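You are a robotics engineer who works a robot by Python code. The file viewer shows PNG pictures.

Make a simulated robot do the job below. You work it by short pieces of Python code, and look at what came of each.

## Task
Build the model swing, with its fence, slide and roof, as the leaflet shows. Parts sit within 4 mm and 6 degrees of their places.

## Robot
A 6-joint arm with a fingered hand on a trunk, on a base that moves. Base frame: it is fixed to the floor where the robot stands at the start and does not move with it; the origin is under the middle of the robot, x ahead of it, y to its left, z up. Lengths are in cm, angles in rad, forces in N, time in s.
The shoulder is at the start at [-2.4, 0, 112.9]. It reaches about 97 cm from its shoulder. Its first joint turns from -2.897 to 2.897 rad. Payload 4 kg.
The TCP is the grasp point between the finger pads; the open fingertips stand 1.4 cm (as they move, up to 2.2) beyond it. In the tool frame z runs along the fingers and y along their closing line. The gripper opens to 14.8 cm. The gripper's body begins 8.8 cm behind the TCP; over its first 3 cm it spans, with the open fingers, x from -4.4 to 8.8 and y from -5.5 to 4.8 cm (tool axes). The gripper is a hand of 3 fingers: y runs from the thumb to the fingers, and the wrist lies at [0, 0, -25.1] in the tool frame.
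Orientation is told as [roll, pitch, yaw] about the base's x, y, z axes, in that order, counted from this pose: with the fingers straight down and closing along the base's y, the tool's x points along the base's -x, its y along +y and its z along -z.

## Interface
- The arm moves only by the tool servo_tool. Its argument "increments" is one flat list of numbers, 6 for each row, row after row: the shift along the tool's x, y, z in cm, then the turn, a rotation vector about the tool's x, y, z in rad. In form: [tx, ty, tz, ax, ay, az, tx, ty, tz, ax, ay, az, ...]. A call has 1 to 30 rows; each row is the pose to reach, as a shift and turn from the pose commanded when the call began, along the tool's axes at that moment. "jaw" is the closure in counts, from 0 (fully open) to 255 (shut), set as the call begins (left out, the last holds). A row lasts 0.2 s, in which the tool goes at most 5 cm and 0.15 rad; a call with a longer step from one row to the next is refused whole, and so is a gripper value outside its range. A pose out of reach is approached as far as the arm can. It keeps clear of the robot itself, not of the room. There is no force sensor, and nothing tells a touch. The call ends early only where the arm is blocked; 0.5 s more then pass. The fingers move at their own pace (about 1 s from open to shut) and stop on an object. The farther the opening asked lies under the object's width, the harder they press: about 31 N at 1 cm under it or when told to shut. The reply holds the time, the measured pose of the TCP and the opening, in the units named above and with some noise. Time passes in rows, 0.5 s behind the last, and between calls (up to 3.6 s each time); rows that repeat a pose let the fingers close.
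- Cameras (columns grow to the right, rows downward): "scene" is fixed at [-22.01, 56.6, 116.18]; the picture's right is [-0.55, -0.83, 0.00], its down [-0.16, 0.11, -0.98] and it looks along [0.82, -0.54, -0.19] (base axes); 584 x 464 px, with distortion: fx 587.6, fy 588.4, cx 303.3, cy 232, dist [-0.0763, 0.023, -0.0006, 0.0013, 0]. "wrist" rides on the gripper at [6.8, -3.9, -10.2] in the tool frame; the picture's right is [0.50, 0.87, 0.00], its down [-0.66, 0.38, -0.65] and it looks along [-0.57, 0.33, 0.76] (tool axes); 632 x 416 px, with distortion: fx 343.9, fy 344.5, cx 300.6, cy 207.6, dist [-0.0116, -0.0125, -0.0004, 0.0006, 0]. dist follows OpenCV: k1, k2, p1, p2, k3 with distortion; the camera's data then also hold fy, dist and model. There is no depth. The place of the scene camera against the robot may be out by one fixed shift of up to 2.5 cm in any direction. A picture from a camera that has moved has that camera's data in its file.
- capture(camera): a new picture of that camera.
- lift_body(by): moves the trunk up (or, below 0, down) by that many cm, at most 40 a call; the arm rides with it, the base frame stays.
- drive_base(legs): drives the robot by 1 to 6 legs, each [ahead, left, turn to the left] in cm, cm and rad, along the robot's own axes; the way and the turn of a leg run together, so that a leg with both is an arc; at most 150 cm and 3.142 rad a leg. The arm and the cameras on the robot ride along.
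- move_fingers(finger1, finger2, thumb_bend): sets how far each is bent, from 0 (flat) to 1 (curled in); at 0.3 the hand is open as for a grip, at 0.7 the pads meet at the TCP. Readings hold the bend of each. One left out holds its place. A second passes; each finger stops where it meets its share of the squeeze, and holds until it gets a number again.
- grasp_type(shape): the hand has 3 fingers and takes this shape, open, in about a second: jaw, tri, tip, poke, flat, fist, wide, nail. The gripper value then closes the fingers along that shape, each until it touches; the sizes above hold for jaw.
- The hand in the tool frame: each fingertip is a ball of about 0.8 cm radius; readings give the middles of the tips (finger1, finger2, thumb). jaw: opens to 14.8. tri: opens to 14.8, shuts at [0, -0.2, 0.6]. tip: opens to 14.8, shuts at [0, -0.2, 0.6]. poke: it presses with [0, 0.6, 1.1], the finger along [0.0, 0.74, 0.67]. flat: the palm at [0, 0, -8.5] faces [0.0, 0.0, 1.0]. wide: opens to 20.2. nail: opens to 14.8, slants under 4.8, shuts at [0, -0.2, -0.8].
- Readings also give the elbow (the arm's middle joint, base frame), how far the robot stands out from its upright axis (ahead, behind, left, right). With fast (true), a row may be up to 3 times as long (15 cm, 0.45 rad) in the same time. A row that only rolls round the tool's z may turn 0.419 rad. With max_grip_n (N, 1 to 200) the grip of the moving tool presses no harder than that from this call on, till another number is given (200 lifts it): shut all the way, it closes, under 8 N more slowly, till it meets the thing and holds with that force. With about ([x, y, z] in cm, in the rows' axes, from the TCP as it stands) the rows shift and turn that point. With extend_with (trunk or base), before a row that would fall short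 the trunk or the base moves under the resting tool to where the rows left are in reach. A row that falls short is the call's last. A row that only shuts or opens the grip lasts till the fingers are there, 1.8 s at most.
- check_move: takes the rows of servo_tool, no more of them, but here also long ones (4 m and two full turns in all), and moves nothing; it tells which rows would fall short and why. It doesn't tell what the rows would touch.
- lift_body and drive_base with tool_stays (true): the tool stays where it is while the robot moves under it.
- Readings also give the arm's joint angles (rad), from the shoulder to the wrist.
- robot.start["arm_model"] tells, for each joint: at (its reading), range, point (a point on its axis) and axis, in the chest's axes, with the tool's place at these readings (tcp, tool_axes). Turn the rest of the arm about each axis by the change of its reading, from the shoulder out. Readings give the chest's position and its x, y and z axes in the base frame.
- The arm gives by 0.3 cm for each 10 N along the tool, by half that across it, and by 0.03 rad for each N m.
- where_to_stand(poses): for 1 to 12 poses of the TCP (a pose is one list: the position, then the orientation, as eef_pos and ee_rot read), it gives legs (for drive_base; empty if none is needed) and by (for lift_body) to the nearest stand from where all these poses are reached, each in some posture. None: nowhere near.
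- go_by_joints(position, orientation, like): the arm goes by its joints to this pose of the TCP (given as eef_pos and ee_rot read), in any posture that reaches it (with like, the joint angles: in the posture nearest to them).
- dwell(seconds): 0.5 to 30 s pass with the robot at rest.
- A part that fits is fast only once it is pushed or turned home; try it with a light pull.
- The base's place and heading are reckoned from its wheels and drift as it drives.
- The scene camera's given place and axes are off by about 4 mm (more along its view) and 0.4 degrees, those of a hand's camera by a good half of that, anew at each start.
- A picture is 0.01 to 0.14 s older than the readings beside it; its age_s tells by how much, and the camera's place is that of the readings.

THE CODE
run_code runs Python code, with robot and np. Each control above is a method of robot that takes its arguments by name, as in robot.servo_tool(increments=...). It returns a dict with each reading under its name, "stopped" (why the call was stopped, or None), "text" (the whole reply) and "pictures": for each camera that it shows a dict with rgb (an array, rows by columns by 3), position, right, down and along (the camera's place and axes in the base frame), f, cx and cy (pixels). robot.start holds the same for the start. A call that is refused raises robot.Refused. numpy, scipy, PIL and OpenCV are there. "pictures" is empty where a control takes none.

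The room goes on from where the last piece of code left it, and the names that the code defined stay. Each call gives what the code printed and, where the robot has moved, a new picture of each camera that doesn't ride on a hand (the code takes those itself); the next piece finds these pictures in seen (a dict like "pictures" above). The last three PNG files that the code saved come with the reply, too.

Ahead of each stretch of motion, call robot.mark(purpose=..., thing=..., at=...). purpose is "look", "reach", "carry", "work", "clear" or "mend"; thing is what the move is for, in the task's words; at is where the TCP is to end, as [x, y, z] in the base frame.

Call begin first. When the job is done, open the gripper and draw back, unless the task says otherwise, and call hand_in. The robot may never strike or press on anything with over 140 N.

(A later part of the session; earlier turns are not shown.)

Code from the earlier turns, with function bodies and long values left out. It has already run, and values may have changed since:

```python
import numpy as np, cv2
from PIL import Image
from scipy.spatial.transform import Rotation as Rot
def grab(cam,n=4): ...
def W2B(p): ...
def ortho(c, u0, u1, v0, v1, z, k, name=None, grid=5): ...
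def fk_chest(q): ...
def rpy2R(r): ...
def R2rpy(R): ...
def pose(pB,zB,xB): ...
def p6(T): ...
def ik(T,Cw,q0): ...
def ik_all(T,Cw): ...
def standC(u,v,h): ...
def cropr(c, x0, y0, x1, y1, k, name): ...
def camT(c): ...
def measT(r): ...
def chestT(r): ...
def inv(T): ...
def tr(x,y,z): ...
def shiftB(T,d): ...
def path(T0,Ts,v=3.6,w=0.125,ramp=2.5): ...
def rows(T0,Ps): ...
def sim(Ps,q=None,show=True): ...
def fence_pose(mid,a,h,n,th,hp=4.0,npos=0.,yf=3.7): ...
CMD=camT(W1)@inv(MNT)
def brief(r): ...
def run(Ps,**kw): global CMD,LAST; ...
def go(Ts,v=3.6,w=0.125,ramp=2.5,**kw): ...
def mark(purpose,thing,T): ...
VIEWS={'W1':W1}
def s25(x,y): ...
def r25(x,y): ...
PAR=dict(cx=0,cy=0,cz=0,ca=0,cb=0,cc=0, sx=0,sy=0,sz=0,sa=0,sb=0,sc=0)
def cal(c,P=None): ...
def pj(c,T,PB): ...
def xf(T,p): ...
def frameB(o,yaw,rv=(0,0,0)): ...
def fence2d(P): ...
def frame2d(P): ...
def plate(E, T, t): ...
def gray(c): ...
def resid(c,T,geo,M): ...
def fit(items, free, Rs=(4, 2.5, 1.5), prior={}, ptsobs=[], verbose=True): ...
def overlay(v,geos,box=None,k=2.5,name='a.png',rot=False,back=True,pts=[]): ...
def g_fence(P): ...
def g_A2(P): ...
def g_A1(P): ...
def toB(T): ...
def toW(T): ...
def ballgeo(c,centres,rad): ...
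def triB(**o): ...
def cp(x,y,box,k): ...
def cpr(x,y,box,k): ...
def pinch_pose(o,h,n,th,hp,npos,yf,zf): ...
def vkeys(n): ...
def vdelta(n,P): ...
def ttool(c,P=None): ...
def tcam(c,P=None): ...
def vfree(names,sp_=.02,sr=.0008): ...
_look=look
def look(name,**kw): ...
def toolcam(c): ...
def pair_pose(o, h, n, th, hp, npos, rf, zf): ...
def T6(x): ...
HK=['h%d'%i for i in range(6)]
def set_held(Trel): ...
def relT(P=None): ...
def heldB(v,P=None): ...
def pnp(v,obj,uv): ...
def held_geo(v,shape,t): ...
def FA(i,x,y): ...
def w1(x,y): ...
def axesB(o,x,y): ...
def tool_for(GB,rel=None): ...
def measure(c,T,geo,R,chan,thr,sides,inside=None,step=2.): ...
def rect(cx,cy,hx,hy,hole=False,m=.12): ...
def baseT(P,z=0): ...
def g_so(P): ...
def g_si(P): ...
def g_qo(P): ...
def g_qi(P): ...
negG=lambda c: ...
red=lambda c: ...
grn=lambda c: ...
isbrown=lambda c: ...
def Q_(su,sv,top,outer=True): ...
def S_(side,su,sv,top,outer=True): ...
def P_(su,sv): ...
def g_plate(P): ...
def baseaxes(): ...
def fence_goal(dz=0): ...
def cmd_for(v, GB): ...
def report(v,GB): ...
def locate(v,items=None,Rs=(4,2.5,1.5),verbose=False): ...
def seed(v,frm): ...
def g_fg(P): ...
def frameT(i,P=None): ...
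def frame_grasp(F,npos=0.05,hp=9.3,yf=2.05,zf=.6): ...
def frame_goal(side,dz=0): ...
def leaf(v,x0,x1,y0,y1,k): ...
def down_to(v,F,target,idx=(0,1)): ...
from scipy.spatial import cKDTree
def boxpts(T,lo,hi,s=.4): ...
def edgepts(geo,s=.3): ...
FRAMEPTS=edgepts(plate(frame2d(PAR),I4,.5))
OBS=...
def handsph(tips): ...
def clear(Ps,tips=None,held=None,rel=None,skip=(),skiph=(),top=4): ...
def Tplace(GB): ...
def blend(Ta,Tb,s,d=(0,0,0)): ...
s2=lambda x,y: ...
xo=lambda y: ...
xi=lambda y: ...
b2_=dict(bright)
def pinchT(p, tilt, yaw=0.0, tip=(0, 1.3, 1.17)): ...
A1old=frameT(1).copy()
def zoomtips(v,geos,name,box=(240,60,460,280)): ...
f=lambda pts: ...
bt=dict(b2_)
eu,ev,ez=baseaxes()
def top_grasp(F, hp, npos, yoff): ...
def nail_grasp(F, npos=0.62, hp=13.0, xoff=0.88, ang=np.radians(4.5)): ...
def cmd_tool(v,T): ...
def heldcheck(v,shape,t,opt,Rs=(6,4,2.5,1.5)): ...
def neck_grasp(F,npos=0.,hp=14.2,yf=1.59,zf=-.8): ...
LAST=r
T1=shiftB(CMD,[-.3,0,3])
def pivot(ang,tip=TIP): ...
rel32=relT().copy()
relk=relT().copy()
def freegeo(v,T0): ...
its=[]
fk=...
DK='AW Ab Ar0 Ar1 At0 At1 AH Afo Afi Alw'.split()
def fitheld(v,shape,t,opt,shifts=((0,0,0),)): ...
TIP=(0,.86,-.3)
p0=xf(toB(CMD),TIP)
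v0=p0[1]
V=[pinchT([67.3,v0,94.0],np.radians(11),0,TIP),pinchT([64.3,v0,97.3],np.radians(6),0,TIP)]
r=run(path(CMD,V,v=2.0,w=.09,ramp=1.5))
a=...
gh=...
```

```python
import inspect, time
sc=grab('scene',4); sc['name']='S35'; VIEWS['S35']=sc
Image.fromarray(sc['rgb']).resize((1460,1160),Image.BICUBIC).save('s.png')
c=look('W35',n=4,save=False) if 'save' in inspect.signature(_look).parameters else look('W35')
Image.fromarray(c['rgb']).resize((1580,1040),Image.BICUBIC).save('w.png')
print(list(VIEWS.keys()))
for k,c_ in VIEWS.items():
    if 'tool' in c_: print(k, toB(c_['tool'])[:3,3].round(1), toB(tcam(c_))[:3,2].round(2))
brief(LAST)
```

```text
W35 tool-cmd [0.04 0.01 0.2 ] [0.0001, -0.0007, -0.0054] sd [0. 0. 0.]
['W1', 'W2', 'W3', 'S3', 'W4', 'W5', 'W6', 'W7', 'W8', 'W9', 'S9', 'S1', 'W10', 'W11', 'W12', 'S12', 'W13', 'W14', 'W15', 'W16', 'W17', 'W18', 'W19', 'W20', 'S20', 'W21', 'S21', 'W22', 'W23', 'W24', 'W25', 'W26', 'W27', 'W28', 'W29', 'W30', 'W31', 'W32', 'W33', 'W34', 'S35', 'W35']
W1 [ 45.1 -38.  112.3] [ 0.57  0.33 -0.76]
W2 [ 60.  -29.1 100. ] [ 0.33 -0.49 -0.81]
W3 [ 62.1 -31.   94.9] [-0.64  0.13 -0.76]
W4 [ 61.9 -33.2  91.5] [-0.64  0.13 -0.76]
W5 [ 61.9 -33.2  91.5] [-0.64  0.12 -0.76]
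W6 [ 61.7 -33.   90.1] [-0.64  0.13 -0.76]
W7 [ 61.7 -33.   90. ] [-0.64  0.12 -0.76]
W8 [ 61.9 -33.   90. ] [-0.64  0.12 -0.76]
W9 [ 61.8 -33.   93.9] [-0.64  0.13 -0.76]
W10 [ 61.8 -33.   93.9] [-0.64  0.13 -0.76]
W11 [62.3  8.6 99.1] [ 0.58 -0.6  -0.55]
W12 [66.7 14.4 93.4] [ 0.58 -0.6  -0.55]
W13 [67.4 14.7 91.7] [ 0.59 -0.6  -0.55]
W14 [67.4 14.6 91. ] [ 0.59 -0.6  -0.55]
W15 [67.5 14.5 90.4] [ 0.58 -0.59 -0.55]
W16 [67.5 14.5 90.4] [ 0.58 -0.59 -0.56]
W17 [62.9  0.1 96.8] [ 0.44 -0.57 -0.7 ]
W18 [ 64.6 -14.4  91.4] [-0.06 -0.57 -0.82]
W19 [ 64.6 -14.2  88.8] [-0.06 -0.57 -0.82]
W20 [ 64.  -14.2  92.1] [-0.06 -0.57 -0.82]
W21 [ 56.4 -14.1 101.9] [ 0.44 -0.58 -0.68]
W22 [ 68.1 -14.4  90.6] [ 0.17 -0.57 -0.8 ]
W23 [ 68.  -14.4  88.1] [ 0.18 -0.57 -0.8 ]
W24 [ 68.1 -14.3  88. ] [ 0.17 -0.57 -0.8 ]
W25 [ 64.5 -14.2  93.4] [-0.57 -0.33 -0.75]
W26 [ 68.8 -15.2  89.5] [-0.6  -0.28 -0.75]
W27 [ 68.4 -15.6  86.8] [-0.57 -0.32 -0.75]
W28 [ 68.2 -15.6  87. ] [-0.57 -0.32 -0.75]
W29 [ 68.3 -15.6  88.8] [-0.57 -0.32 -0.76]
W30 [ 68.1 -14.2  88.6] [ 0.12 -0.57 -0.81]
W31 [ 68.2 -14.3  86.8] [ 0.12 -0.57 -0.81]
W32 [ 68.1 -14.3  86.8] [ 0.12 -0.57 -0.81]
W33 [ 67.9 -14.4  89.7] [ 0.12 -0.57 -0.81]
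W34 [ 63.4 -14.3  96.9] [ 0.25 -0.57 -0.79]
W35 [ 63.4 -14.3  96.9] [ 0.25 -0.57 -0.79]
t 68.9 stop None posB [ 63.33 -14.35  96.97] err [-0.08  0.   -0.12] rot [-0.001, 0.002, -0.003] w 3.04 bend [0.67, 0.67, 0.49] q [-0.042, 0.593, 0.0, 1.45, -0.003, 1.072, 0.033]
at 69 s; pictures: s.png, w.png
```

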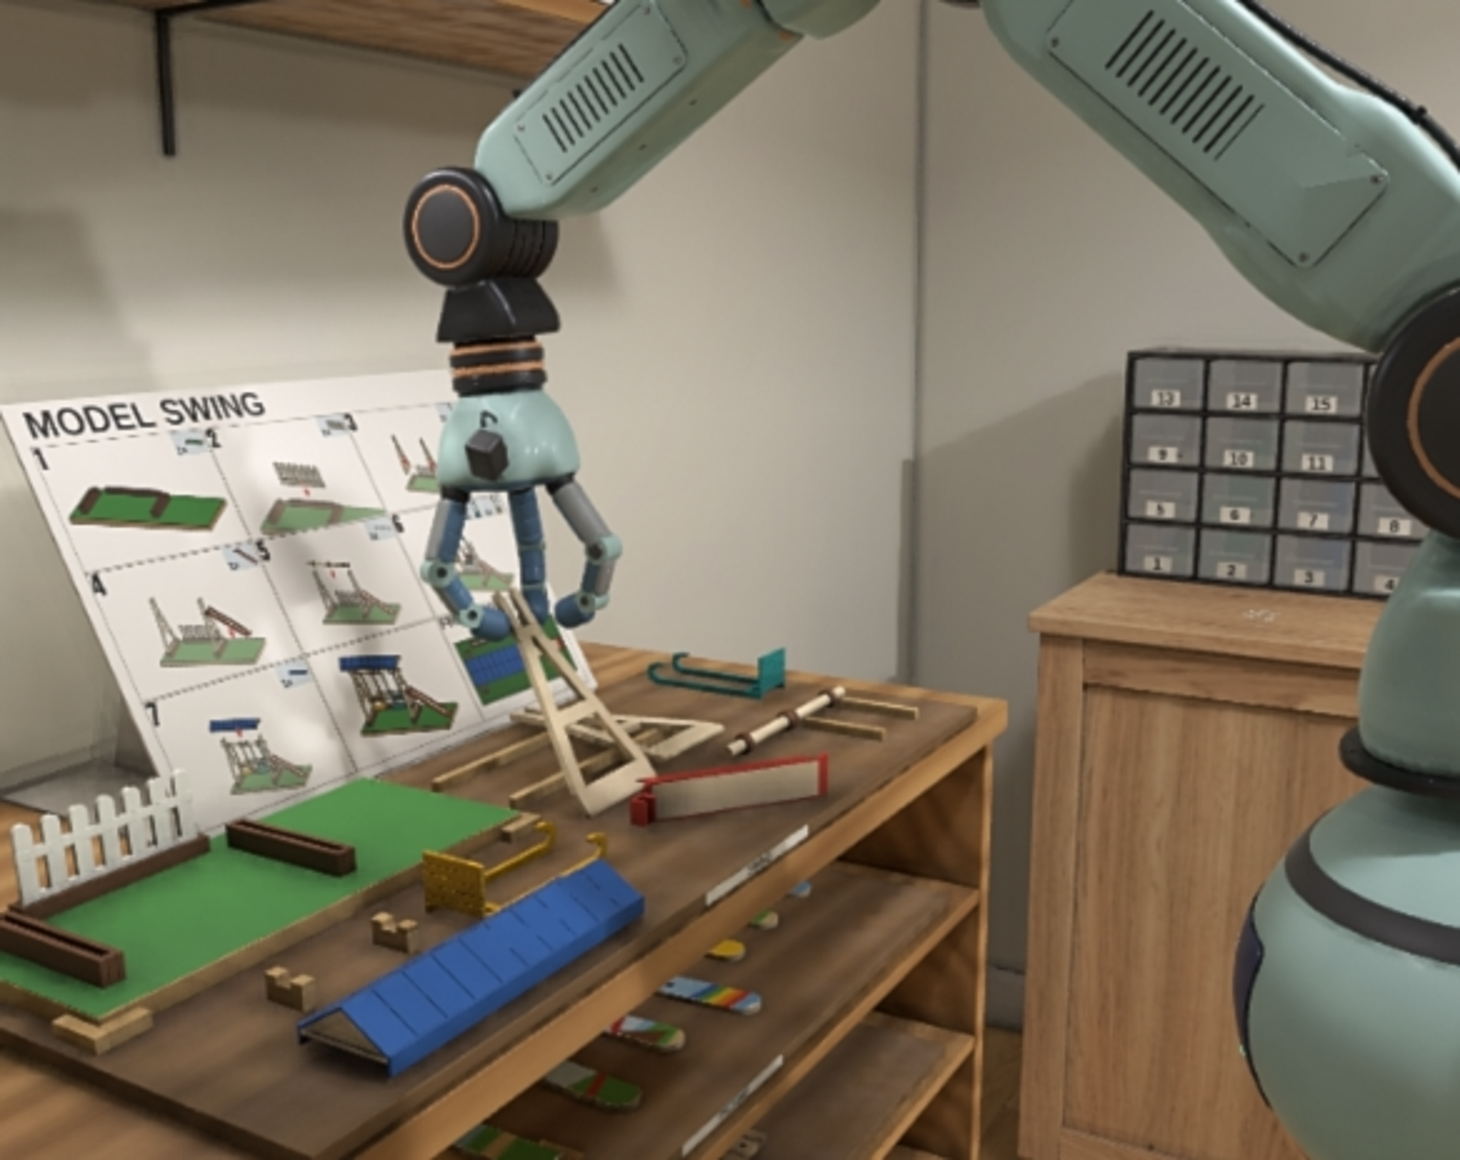

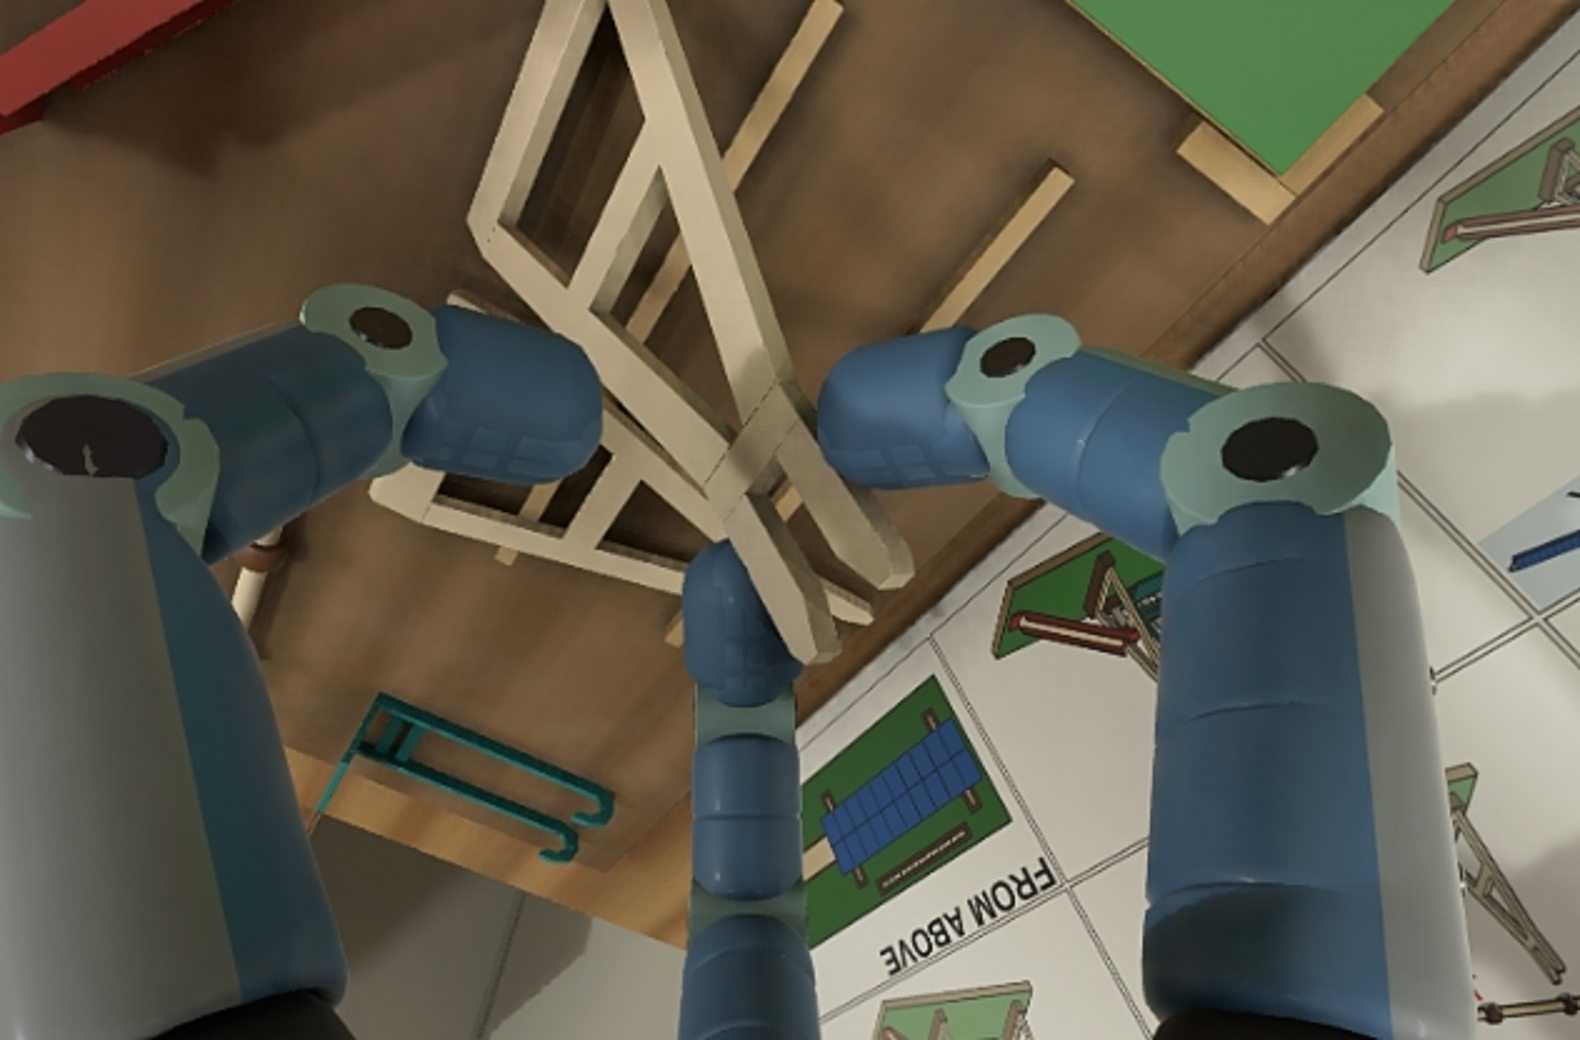

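```python
eu,ev,ez=baseaxes() if False else (eu,ev,ez)
print(eu,ev,ez,TIP)
v0=-14.35
GL=frame_goal(1);print(GL.round(3))
pinL=xf(GL,[0,13.62,0]);print(pinL)
yawL=np.pi/2+PAR['by']
D=np.radians
WP=[pinchT([61.4,v0,98.9],D(4),0,TIP),pinchT([58.7,v0,100.1],D(2),0,TIP),pinchT([58.2,v0,101.6],D(0),0,TIP),pinchT([58.6,v0+2.5,104.0],D(-2),D(8),TIP),
    pinchT([61.5,3,104.4],D(-6),D(48),TIP),pinchT([64.2,16,104.0],D(-10),D(84),TIP),pinchT(pinL+[0,0,2.5],D(-10),yawL,TIP)]
P1=path(CMD,WP[:3],1.5,.1,2)
Ps=path(CMD,WP,2.6,.11,3)
Q=sim(Ps);clear(Ps)
# plumb frame clearance
def plumbT(T,yp=13.62):
    TB=toB(T);p=xf(TB,TIP);x=TB[:3,0].copy();x[2]=0
    G=axesB(p,-x,[0,0,1.]);return G@tr(0,-yp,0)
print(relT().round(2))
for i,T in enumerate(Ps):
    G=plumbT(T);pts=xf(G,FRAMEPTS);dm={nm:cKDTree(o).query(pts)[0].min() for nm,o in OBS.items() if nm!='board'};k=min(dm,key=dm.get)
    print(i,xf(toB(T),TIP).round(1),k,round(dm[k],1))
```

```text
[ 1.   -0.02  0.  ] [0.02 1.   0.  ] [0. 0. 1.] (0, 0.86, -0.3)
[[ 1.    0.   -0.02 65.92]
 [-0.02  0.   -1.   20.18]
 [ 0.    1.    0.   87.19]
 [ 0.    0.    0.    1.  ]]
[ 65.92  20.18 100.81]
n 22 maxerr 0.00 maxstep [0.04 0.08 0.11 0.02 0.06 0.09] end [-0.52  0.79  0.93  0.09  1.22 -1.07] min|q6| 0.91 margin 0.79
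   hand-shelf (0.45, 19, [0.0, 0.0, -25.1])
   hand-board (10.63, 0, [1.8, 0.9, -0.3])
   hand-plate (10.64, 0, [1.8, 0.9, -0.3])
   hand-A2 (10.71, 0, [-1.8, 0.8, -0.3])
[[-1.    0.01 -0.   -0.18]
 [ 0.01  0.48 -0.88 -5.82]
 [-0.   -0.88 -0.48 11.56]
 [ 0.    0.    0.    1.  ]]
0 [ 63.9 -14.4  97.5] plate 3.2
1 [ 62.8 -14.4  98.1] A2 2.9
2 [ 61.  -14.3  99.1] A2 2.3
3 [ 58.7 -14.4 100.1] A2 1.8
4 [ 58.1 -14.  102.4] A2 2.9
5 [ 58.6 -12.  104. ] yellow 3.1
6 [ 58.9 -10.  104.1] yellow 2.3
7 [ 59.4  -7.8 104.2] yellow 2.3
8 [ 59.8  -5.5 104.3] yellow 2.4
9 [ 60.3  -3.2 104.3] yellow 2.6
10 [ 60.7  -0.9 104.4] yellow 2.7
11 [ 61.2   1.4 104.4] yellow 2.9
12 [ 61.6   3.7 104.4] sockR 2.2
13 [ 62.    5.8 104.4] sockR 2.2
14 [ 62.4   8.  104.3] sockR 2.2
15 [ 62.7  10.2 104.3] plate 3.5
16 [ 63.2  12.4 104.2] plate 3.4
17 [ 63.7  14.5 104.1] plate 3.3
18 [ 64.5  16.8 103.9] fence 2.6
19 [ 65.3  18.7 103.6] sockL 1.5
20 [ 65.8  19.8 103.4] sockL 1.2
21 [ 65.9  20.2 103.3] sockL 1.1
at 69 s; pictures: none, as the robot has not moved
```

```python
Ps=path(CMD,WP,2.2,.10,3)
mark('carry','A-frame',WP[-1])
r=run(Ps)
r=robot.dwell(seconds=.5) if False else r
c=look('W36');
print(r['fingertips'])
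```

```text
t 74.2 stop None posB [ 65.52  19.5  102.87] err [-0.38  0.12  0.  ] rot [-0.002, 0.002, -0.001] w 3.04 bend [0.67, 0.67, 0.49] q [-0.52, 0.784, 0.0, 0.948, 0.096, 1.213, -1.072]
W36 tool-cmd [ 0.23 -0.1   0.03] [-0.0027, 0.0048, 0.0012] sd [0. 0. 0.]
[[1.78, 0.87, -0.28], [-1.78, 0.85, -0.33], [0.0, -3.16, -0.79]]
at 74 s; pictures: scene, a.png
```

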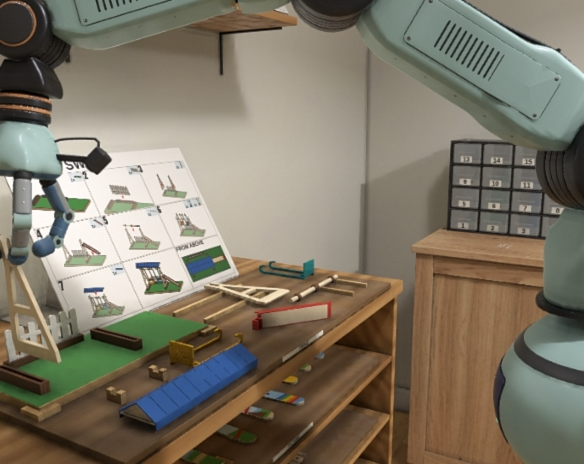

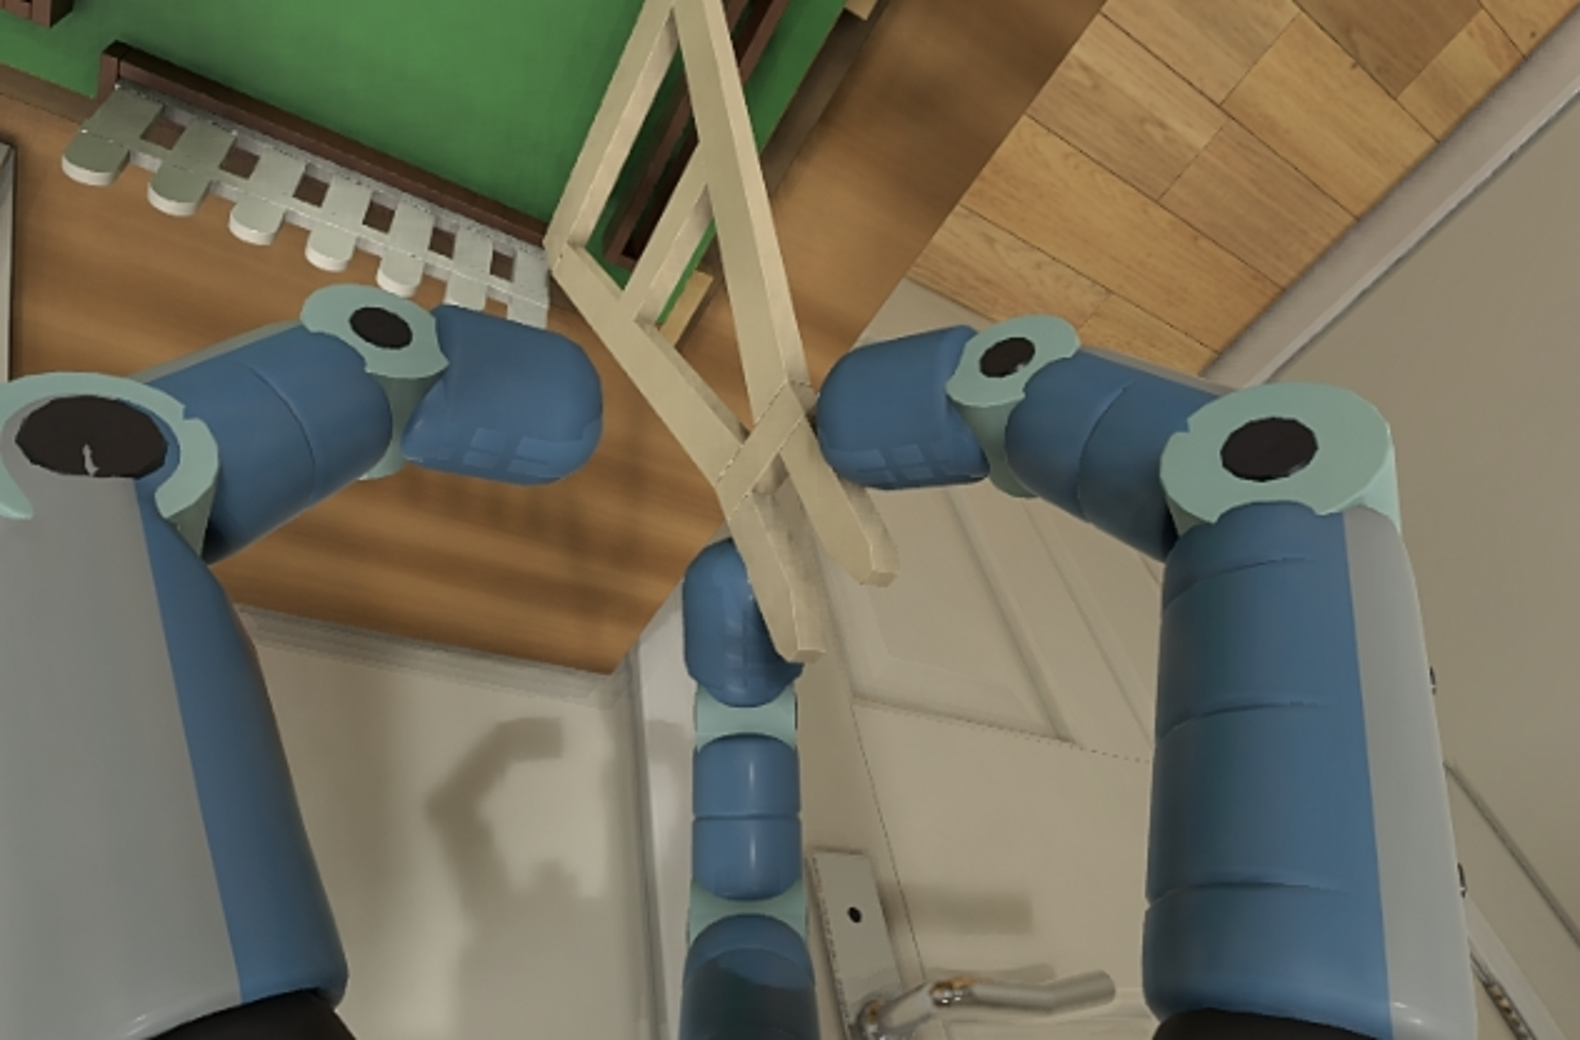

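```python
seed('W36','W12');
for k in vkeys('W36'):PAR[k]=0.
locate('W36')
keep=relT().copy()
pivot(np.radians(-9))
g=fitheld('W36',frame2d,'At',dict(thr=12,inside=b2_['inside'],sides=True))
print(relT().round(3));report('W36',GL)
overlay('W36',[g,g_so,g_si,g_qo,g_plate],(150,0,420,280),5,'a.png')
sc=grab('scene',4);sc['name']='S36';VIEWS['S36']=sc
overlay('S36',[g,g_so,g_si],(0,230,150,410),7,'b.png')
```

```text
W36 delta [0.0118, 0.0663, -0.0562, 0.0001, 0.0, -0.0011] [13, 67, 41, 49, 4]
W36 inliers 369 med 0.13 tips [[-1.87, 13.69, -0.14], [1.69, 13.69, -0.09], [-0.12, 12.77, 3.83]]
[[-1.    0.01 -0.   -0.24]
 [ 0.01  0.34 -0.94 -3.92]
 [-0.01 -0.94 -0.34 12.52]
 [ 0.    0.    0.    1.  ]]
offset in goal axes [-0.06  2.68  2.49] rot deg [-9.84  0.31  0.34]
at 74 s; pictures: a.png, b.png
```

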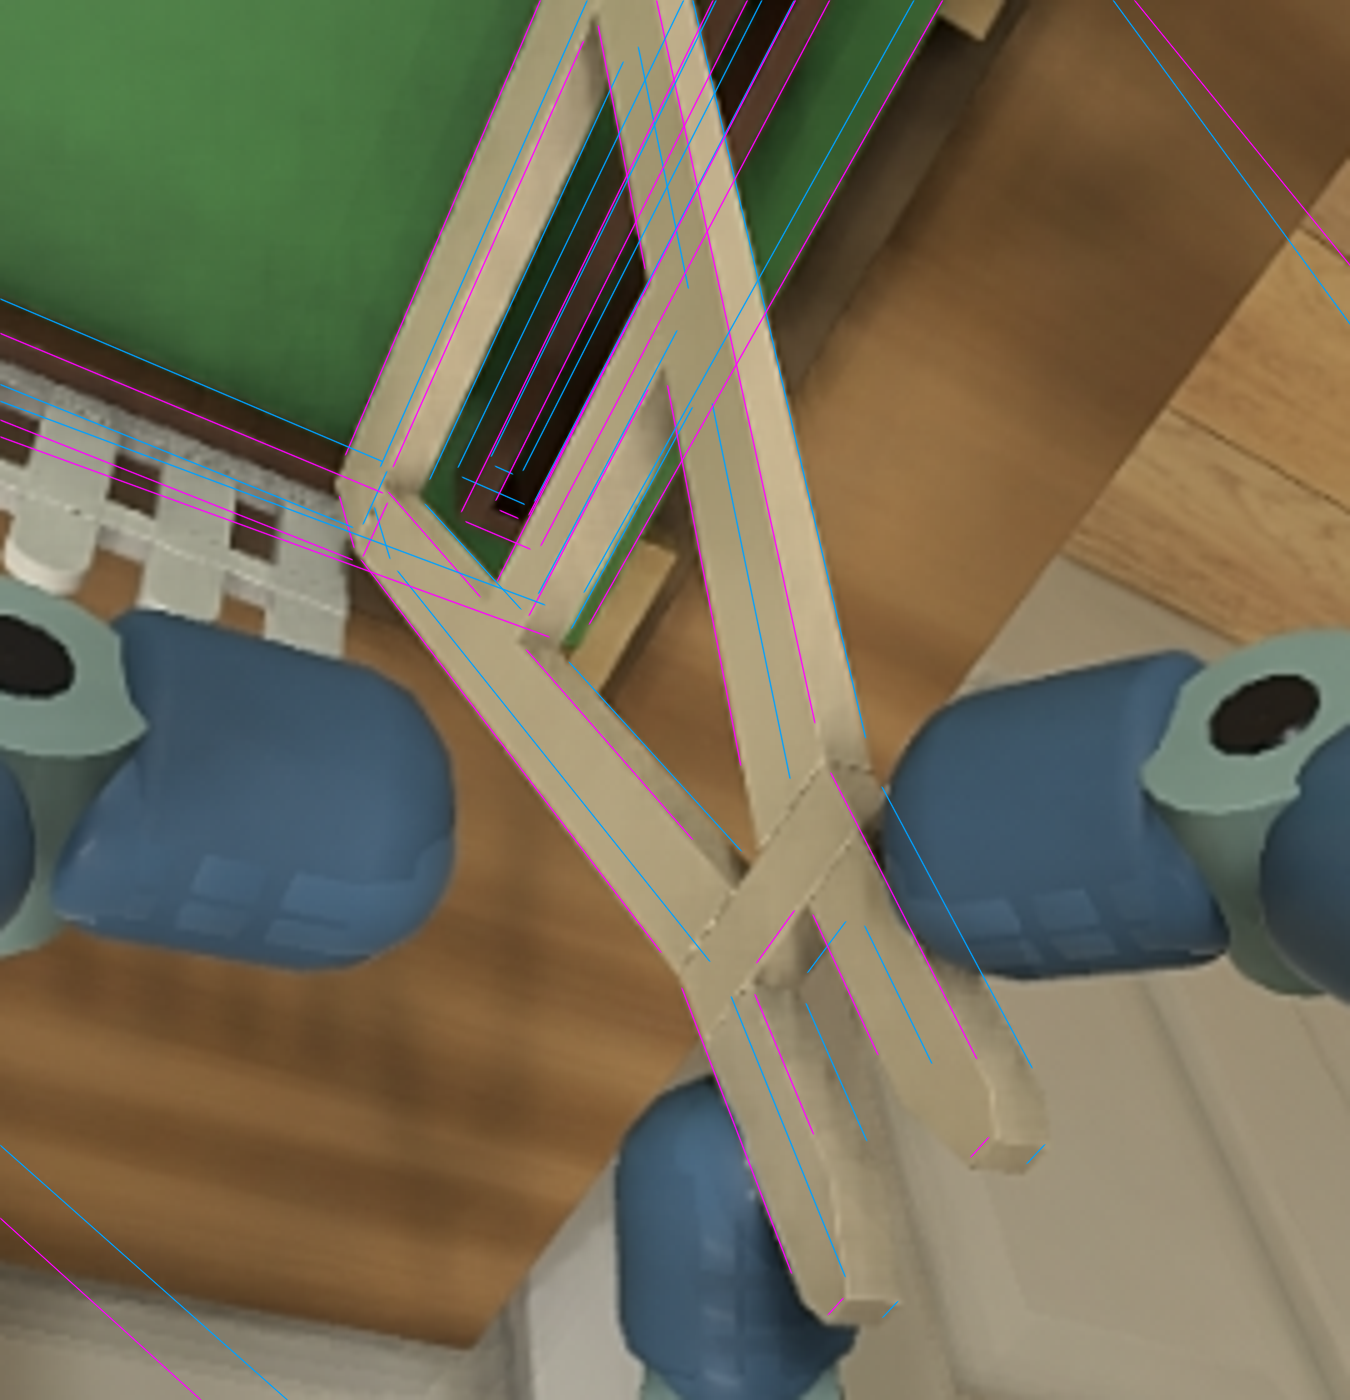

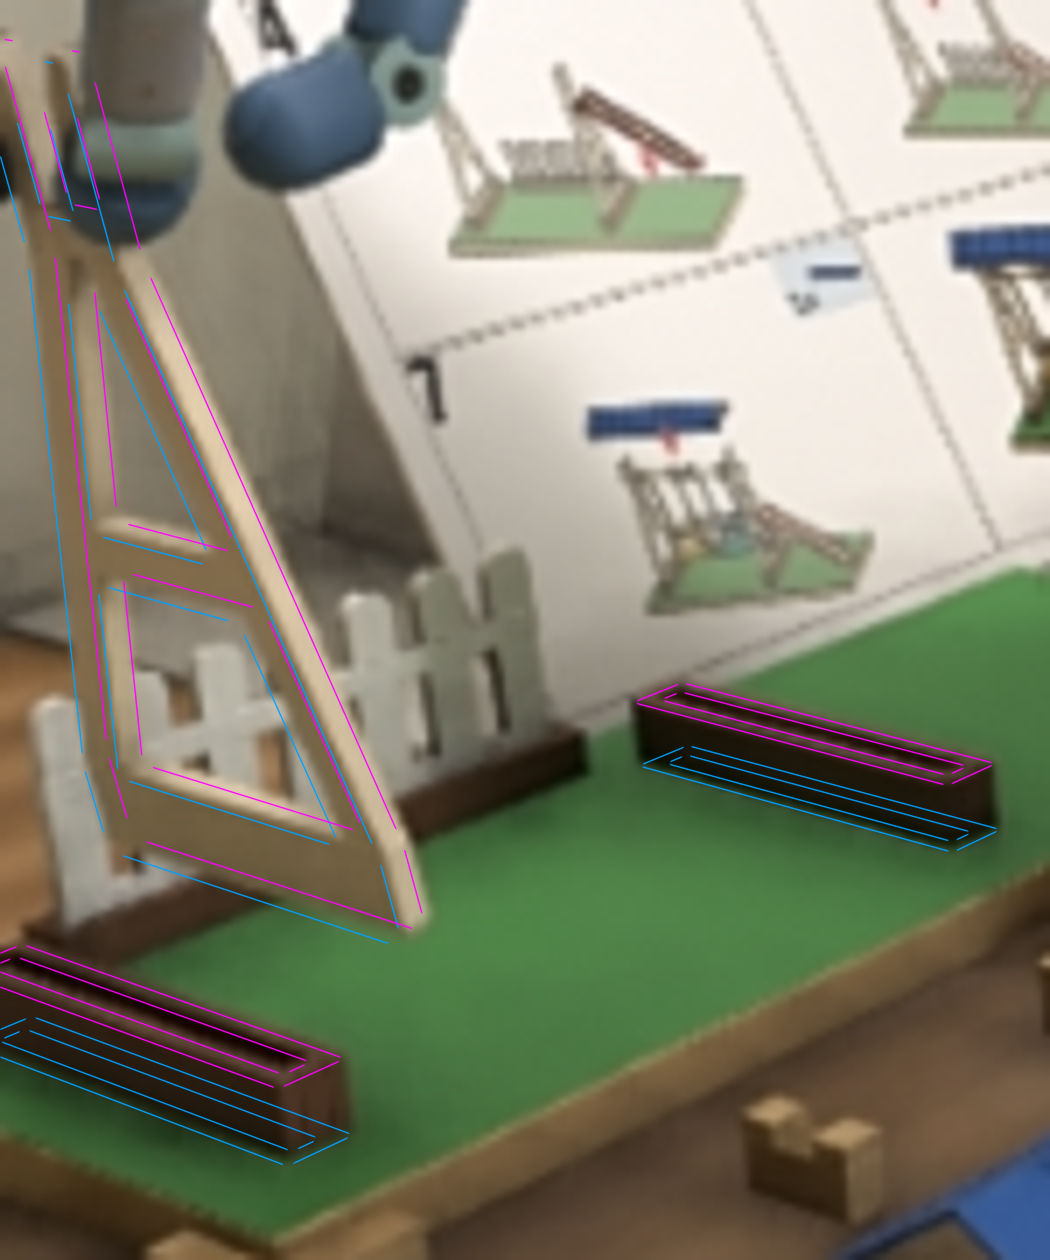

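```python
T=cmd_for('W36',frame_goal(1,1.37+.45))
Ps=path(CMD,[T],1.2,.06,2);sim(Ps);clear(Ps,held=FRAMEPTS,skiph=('sockL',))
mark('carry','A-frame',cmd_for('W36',frame_goal(1,0)))
r=run(Ps)
c=look('W37',save=False);seed('W37','W36');locate('W37')
g=fitheld('W37',frame2d,'At',dict(thr=12,inside=b2_['inside'],sides=True))
print(relT().round(3));report('W37',GL)
overlay('W37',[g,g_so,g_si,g_qo,g_plate],(150,0,420,280),5,'a.png')
sc=grab('scene',4);sc['name']='S37';VIEWS['S37']=sc
overlay('S37',[g,g_so,g_si],(0,300,100,410),11,'b.png')
```

```text
n 5 maxerr 0.00 maxstep [0.02 0.02 0.05 0.07 0.05 0.05] end [-0.46  0.75  1.07  0.29  1.07 -1.22] min|q6| 1.07 margin 0.80
   hand-shelf (0.65, 0, [0.0, 0.0, -25.1])
   part-fence (0.99, 0)
   part-sockF (1.54, 2)
   part-plate (1.8, 4)
t 75.4 stop None posB [ 65.8   19.61 102.15] err [-0.25 -0.01  0.05] rot [0.001, -0.003, 0.002] w 3.04 bend [0.67, 0.67, 0.49] q [-0.464, 0.735, 0.0, 1.093, 0.286, 1.059, -1.215]
W37 tool-cmd [ 0.17 -0.04  0.1 ] [0.0015, -0.0017, 0.0013] sd [0. 0. 0.]
W37 delta [-0.0009, -0.0782, 0.0097, 0.0007, -0.0001, 0.0009] [77, 62, 35, 0, 0]
W37 inliers 158 med 0.35 tips [[-1.18, 13.95, -0.77], [2.37, 13.61, -0.78], [0.58, 13.11, 3.22]]
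[[-0.99  0.11  0.01 -0.88]
 [ 0.02  0.28 -0.96 -3.75]
 [-0.11 -0.95 -0.28 12.69]
 [ 0.    0.    0.    1.  ]]
offset in goal axes [ 0.78  1.55 -0.1 ] rot deg [ 3.36 -1.36  5.85]
at 75 s; pictures: scene, a.png, b.png
```

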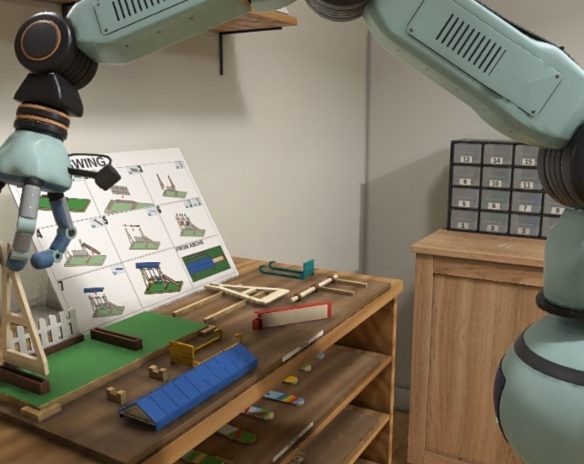

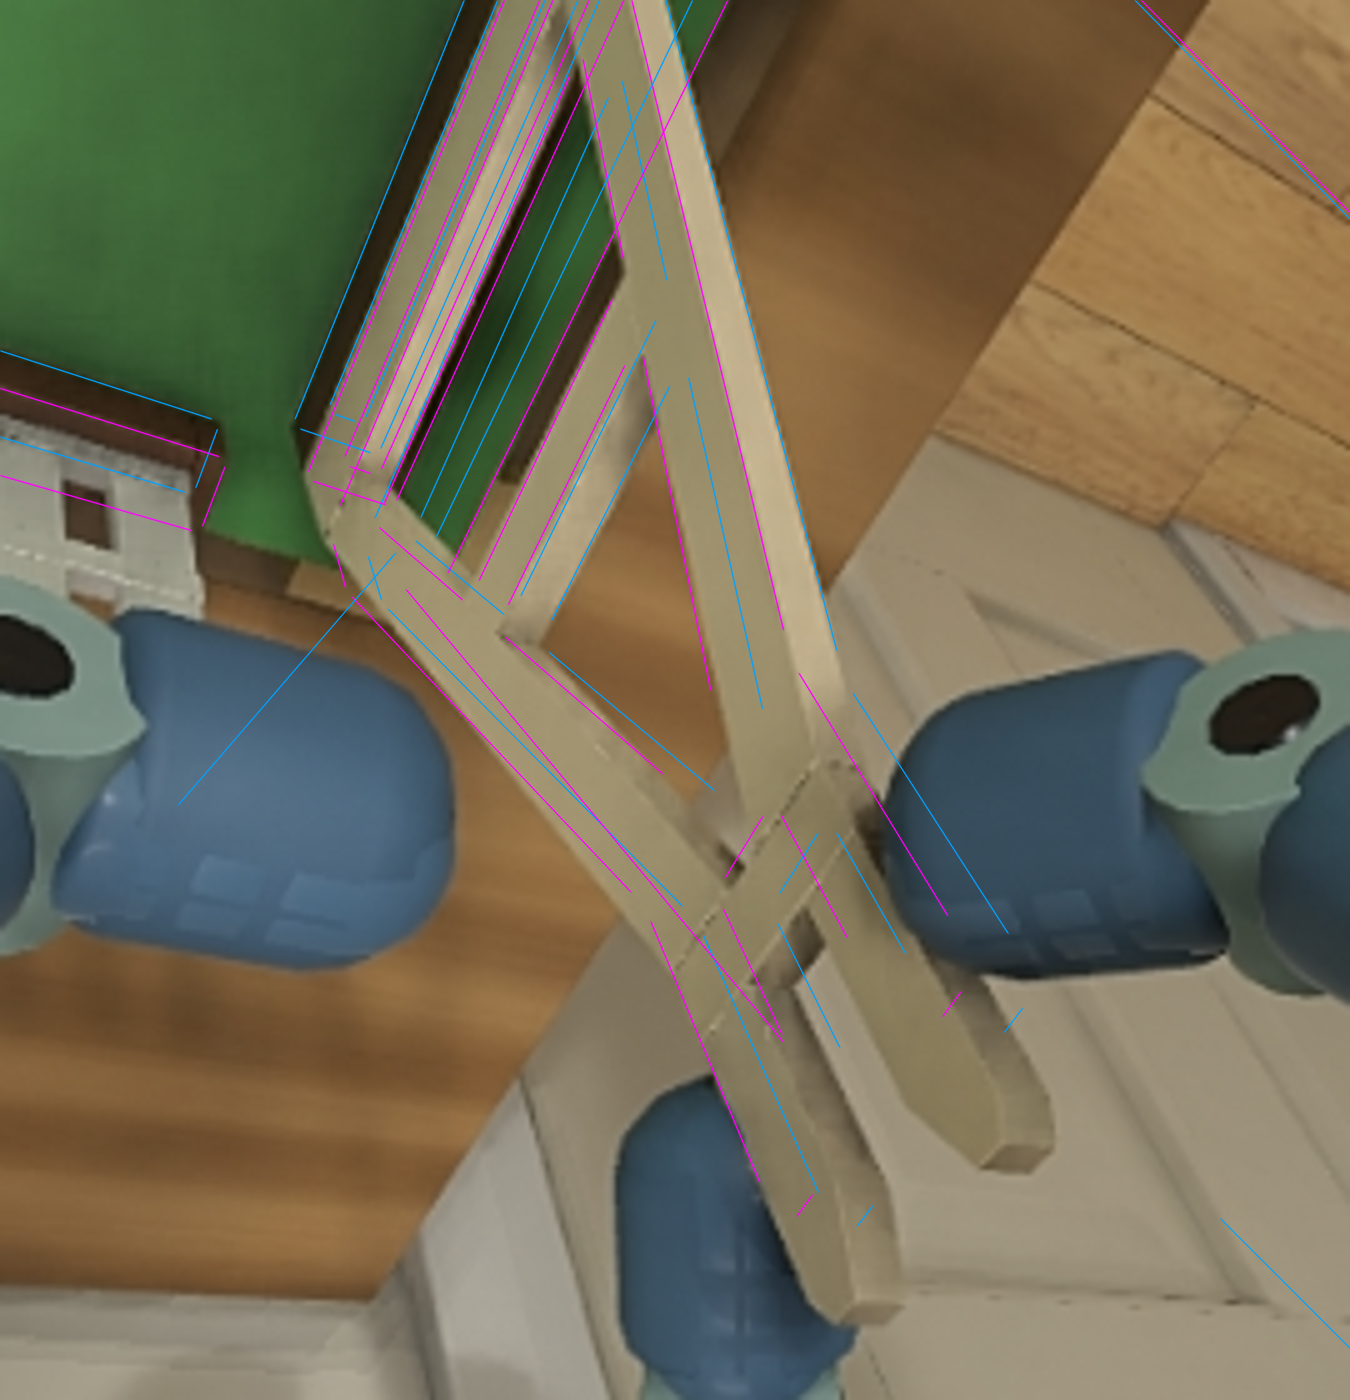

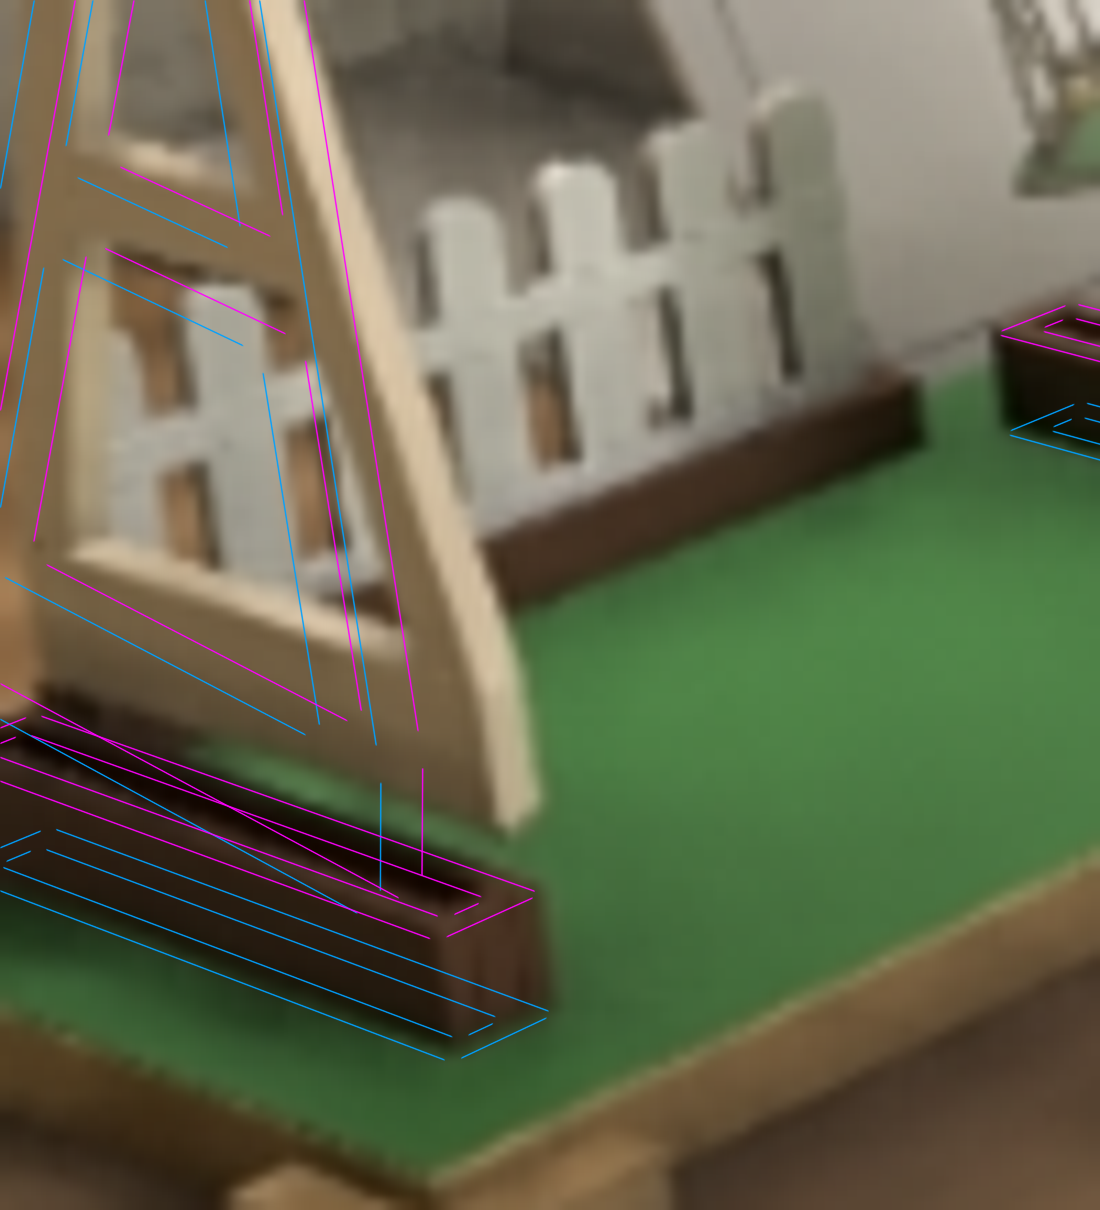

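```python
R36=np.array([[-1,0.01,0,-0.24],[0.01,0.34,-0.94,-3.92],[-0.01,-0.94,-0.34,12.52],[0,0,0,1.]])
R36[:3,:3]=Rot.from_matrix(R36[:3,:3]).as_matrix();set_held(R36)
FO=dict(thr=12,inside=b2_['inside'],sides=True)
g=fitheld('W36',frame2d,'At',FO);R36=relT().copy()
def fitpiv(v,base,angs,opt=FO,shape=frame2d,t='At',tip=None):
    best=None;tip=TIP if tip is None else tip
    for a in angs:
        set_held(base);pivot(np.radians(a),tip);g=held_geo(v,shape,t)
        M=measure(VIEWS[v],tcam(VIEWS[v]),g(PAR),2,opt.get('chan',gray),opt['thr'],opt.get('sides',False),opt['inside']);e=resid(VIEWS[v],tcam(VIEWS[v]),g(PAR),M) if len(M) else np.array([9]);sc=(np.abs(e)<.8).sum()
        if best is None or sc>best[0]:best=(sc,a,relT().copy())
    print('best pivot',best[:2]);set_held(best[2]);g=held_geo(v,shape,t);fit([(v,g,opt)],HK,Rs=(2.5,1.5,1.5),verbose=False)
    M=measure(VIEWS[v],tcam(VIEWS[v]),g(PAR),1.5,opt.get('chan',gray),opt['thr'],opt.get('sides',False),opt['inside']);e=resid(VIEWS[v],tcam(VIEWS[v]),g(PAR),M)
    set_held(relT());print(v,'inl',(np.abs(e)<.5).sum(),'med %.2f'%np.median(np.abs(e)),'tips',xf(inv(relT()),VIEWS[v]['r']['fingertips']).round(2).tolist());return g
g=fitpiv('W37',R36,np.arange(-8,8,.5))
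print(relT().round(3));report('W37',GL)
overlay('W37',[g,g_so,g_si,g_qo,g_plate],(150,0,420,280),5,'a.png')
overlay('S37',[g,g_so,g_si],(0,300,100,410),11,'b.png')
```

```text
W36 inliers 370 med 0.13 tips [[-1.87, 13.69, -0.14], [1.69, 13.69, -0.09], [-0.12, 12.77, 3.83]]
best pivot (np.int64(356), np.float64(2.0))
W37 inl 345 med 0.17 tips [[-1.87, 13.7, -0.14], [1.69, 13.7, -0.09], [-0.11, 12.65, 3.8]]
[[-1.    0.01 -0.   -0.25]
 [ 0.01  0.37 -0.93 -4.35]
 [-0.01 -0.93 -0.37 12.36]
 [ 0.    0.    0.    1.  ]]
offset in goal axes [0.15 1.66 0.57] rot deg [-2.2  -0.22  0.35]
at 75 s; pictures: a.png, b.png
```

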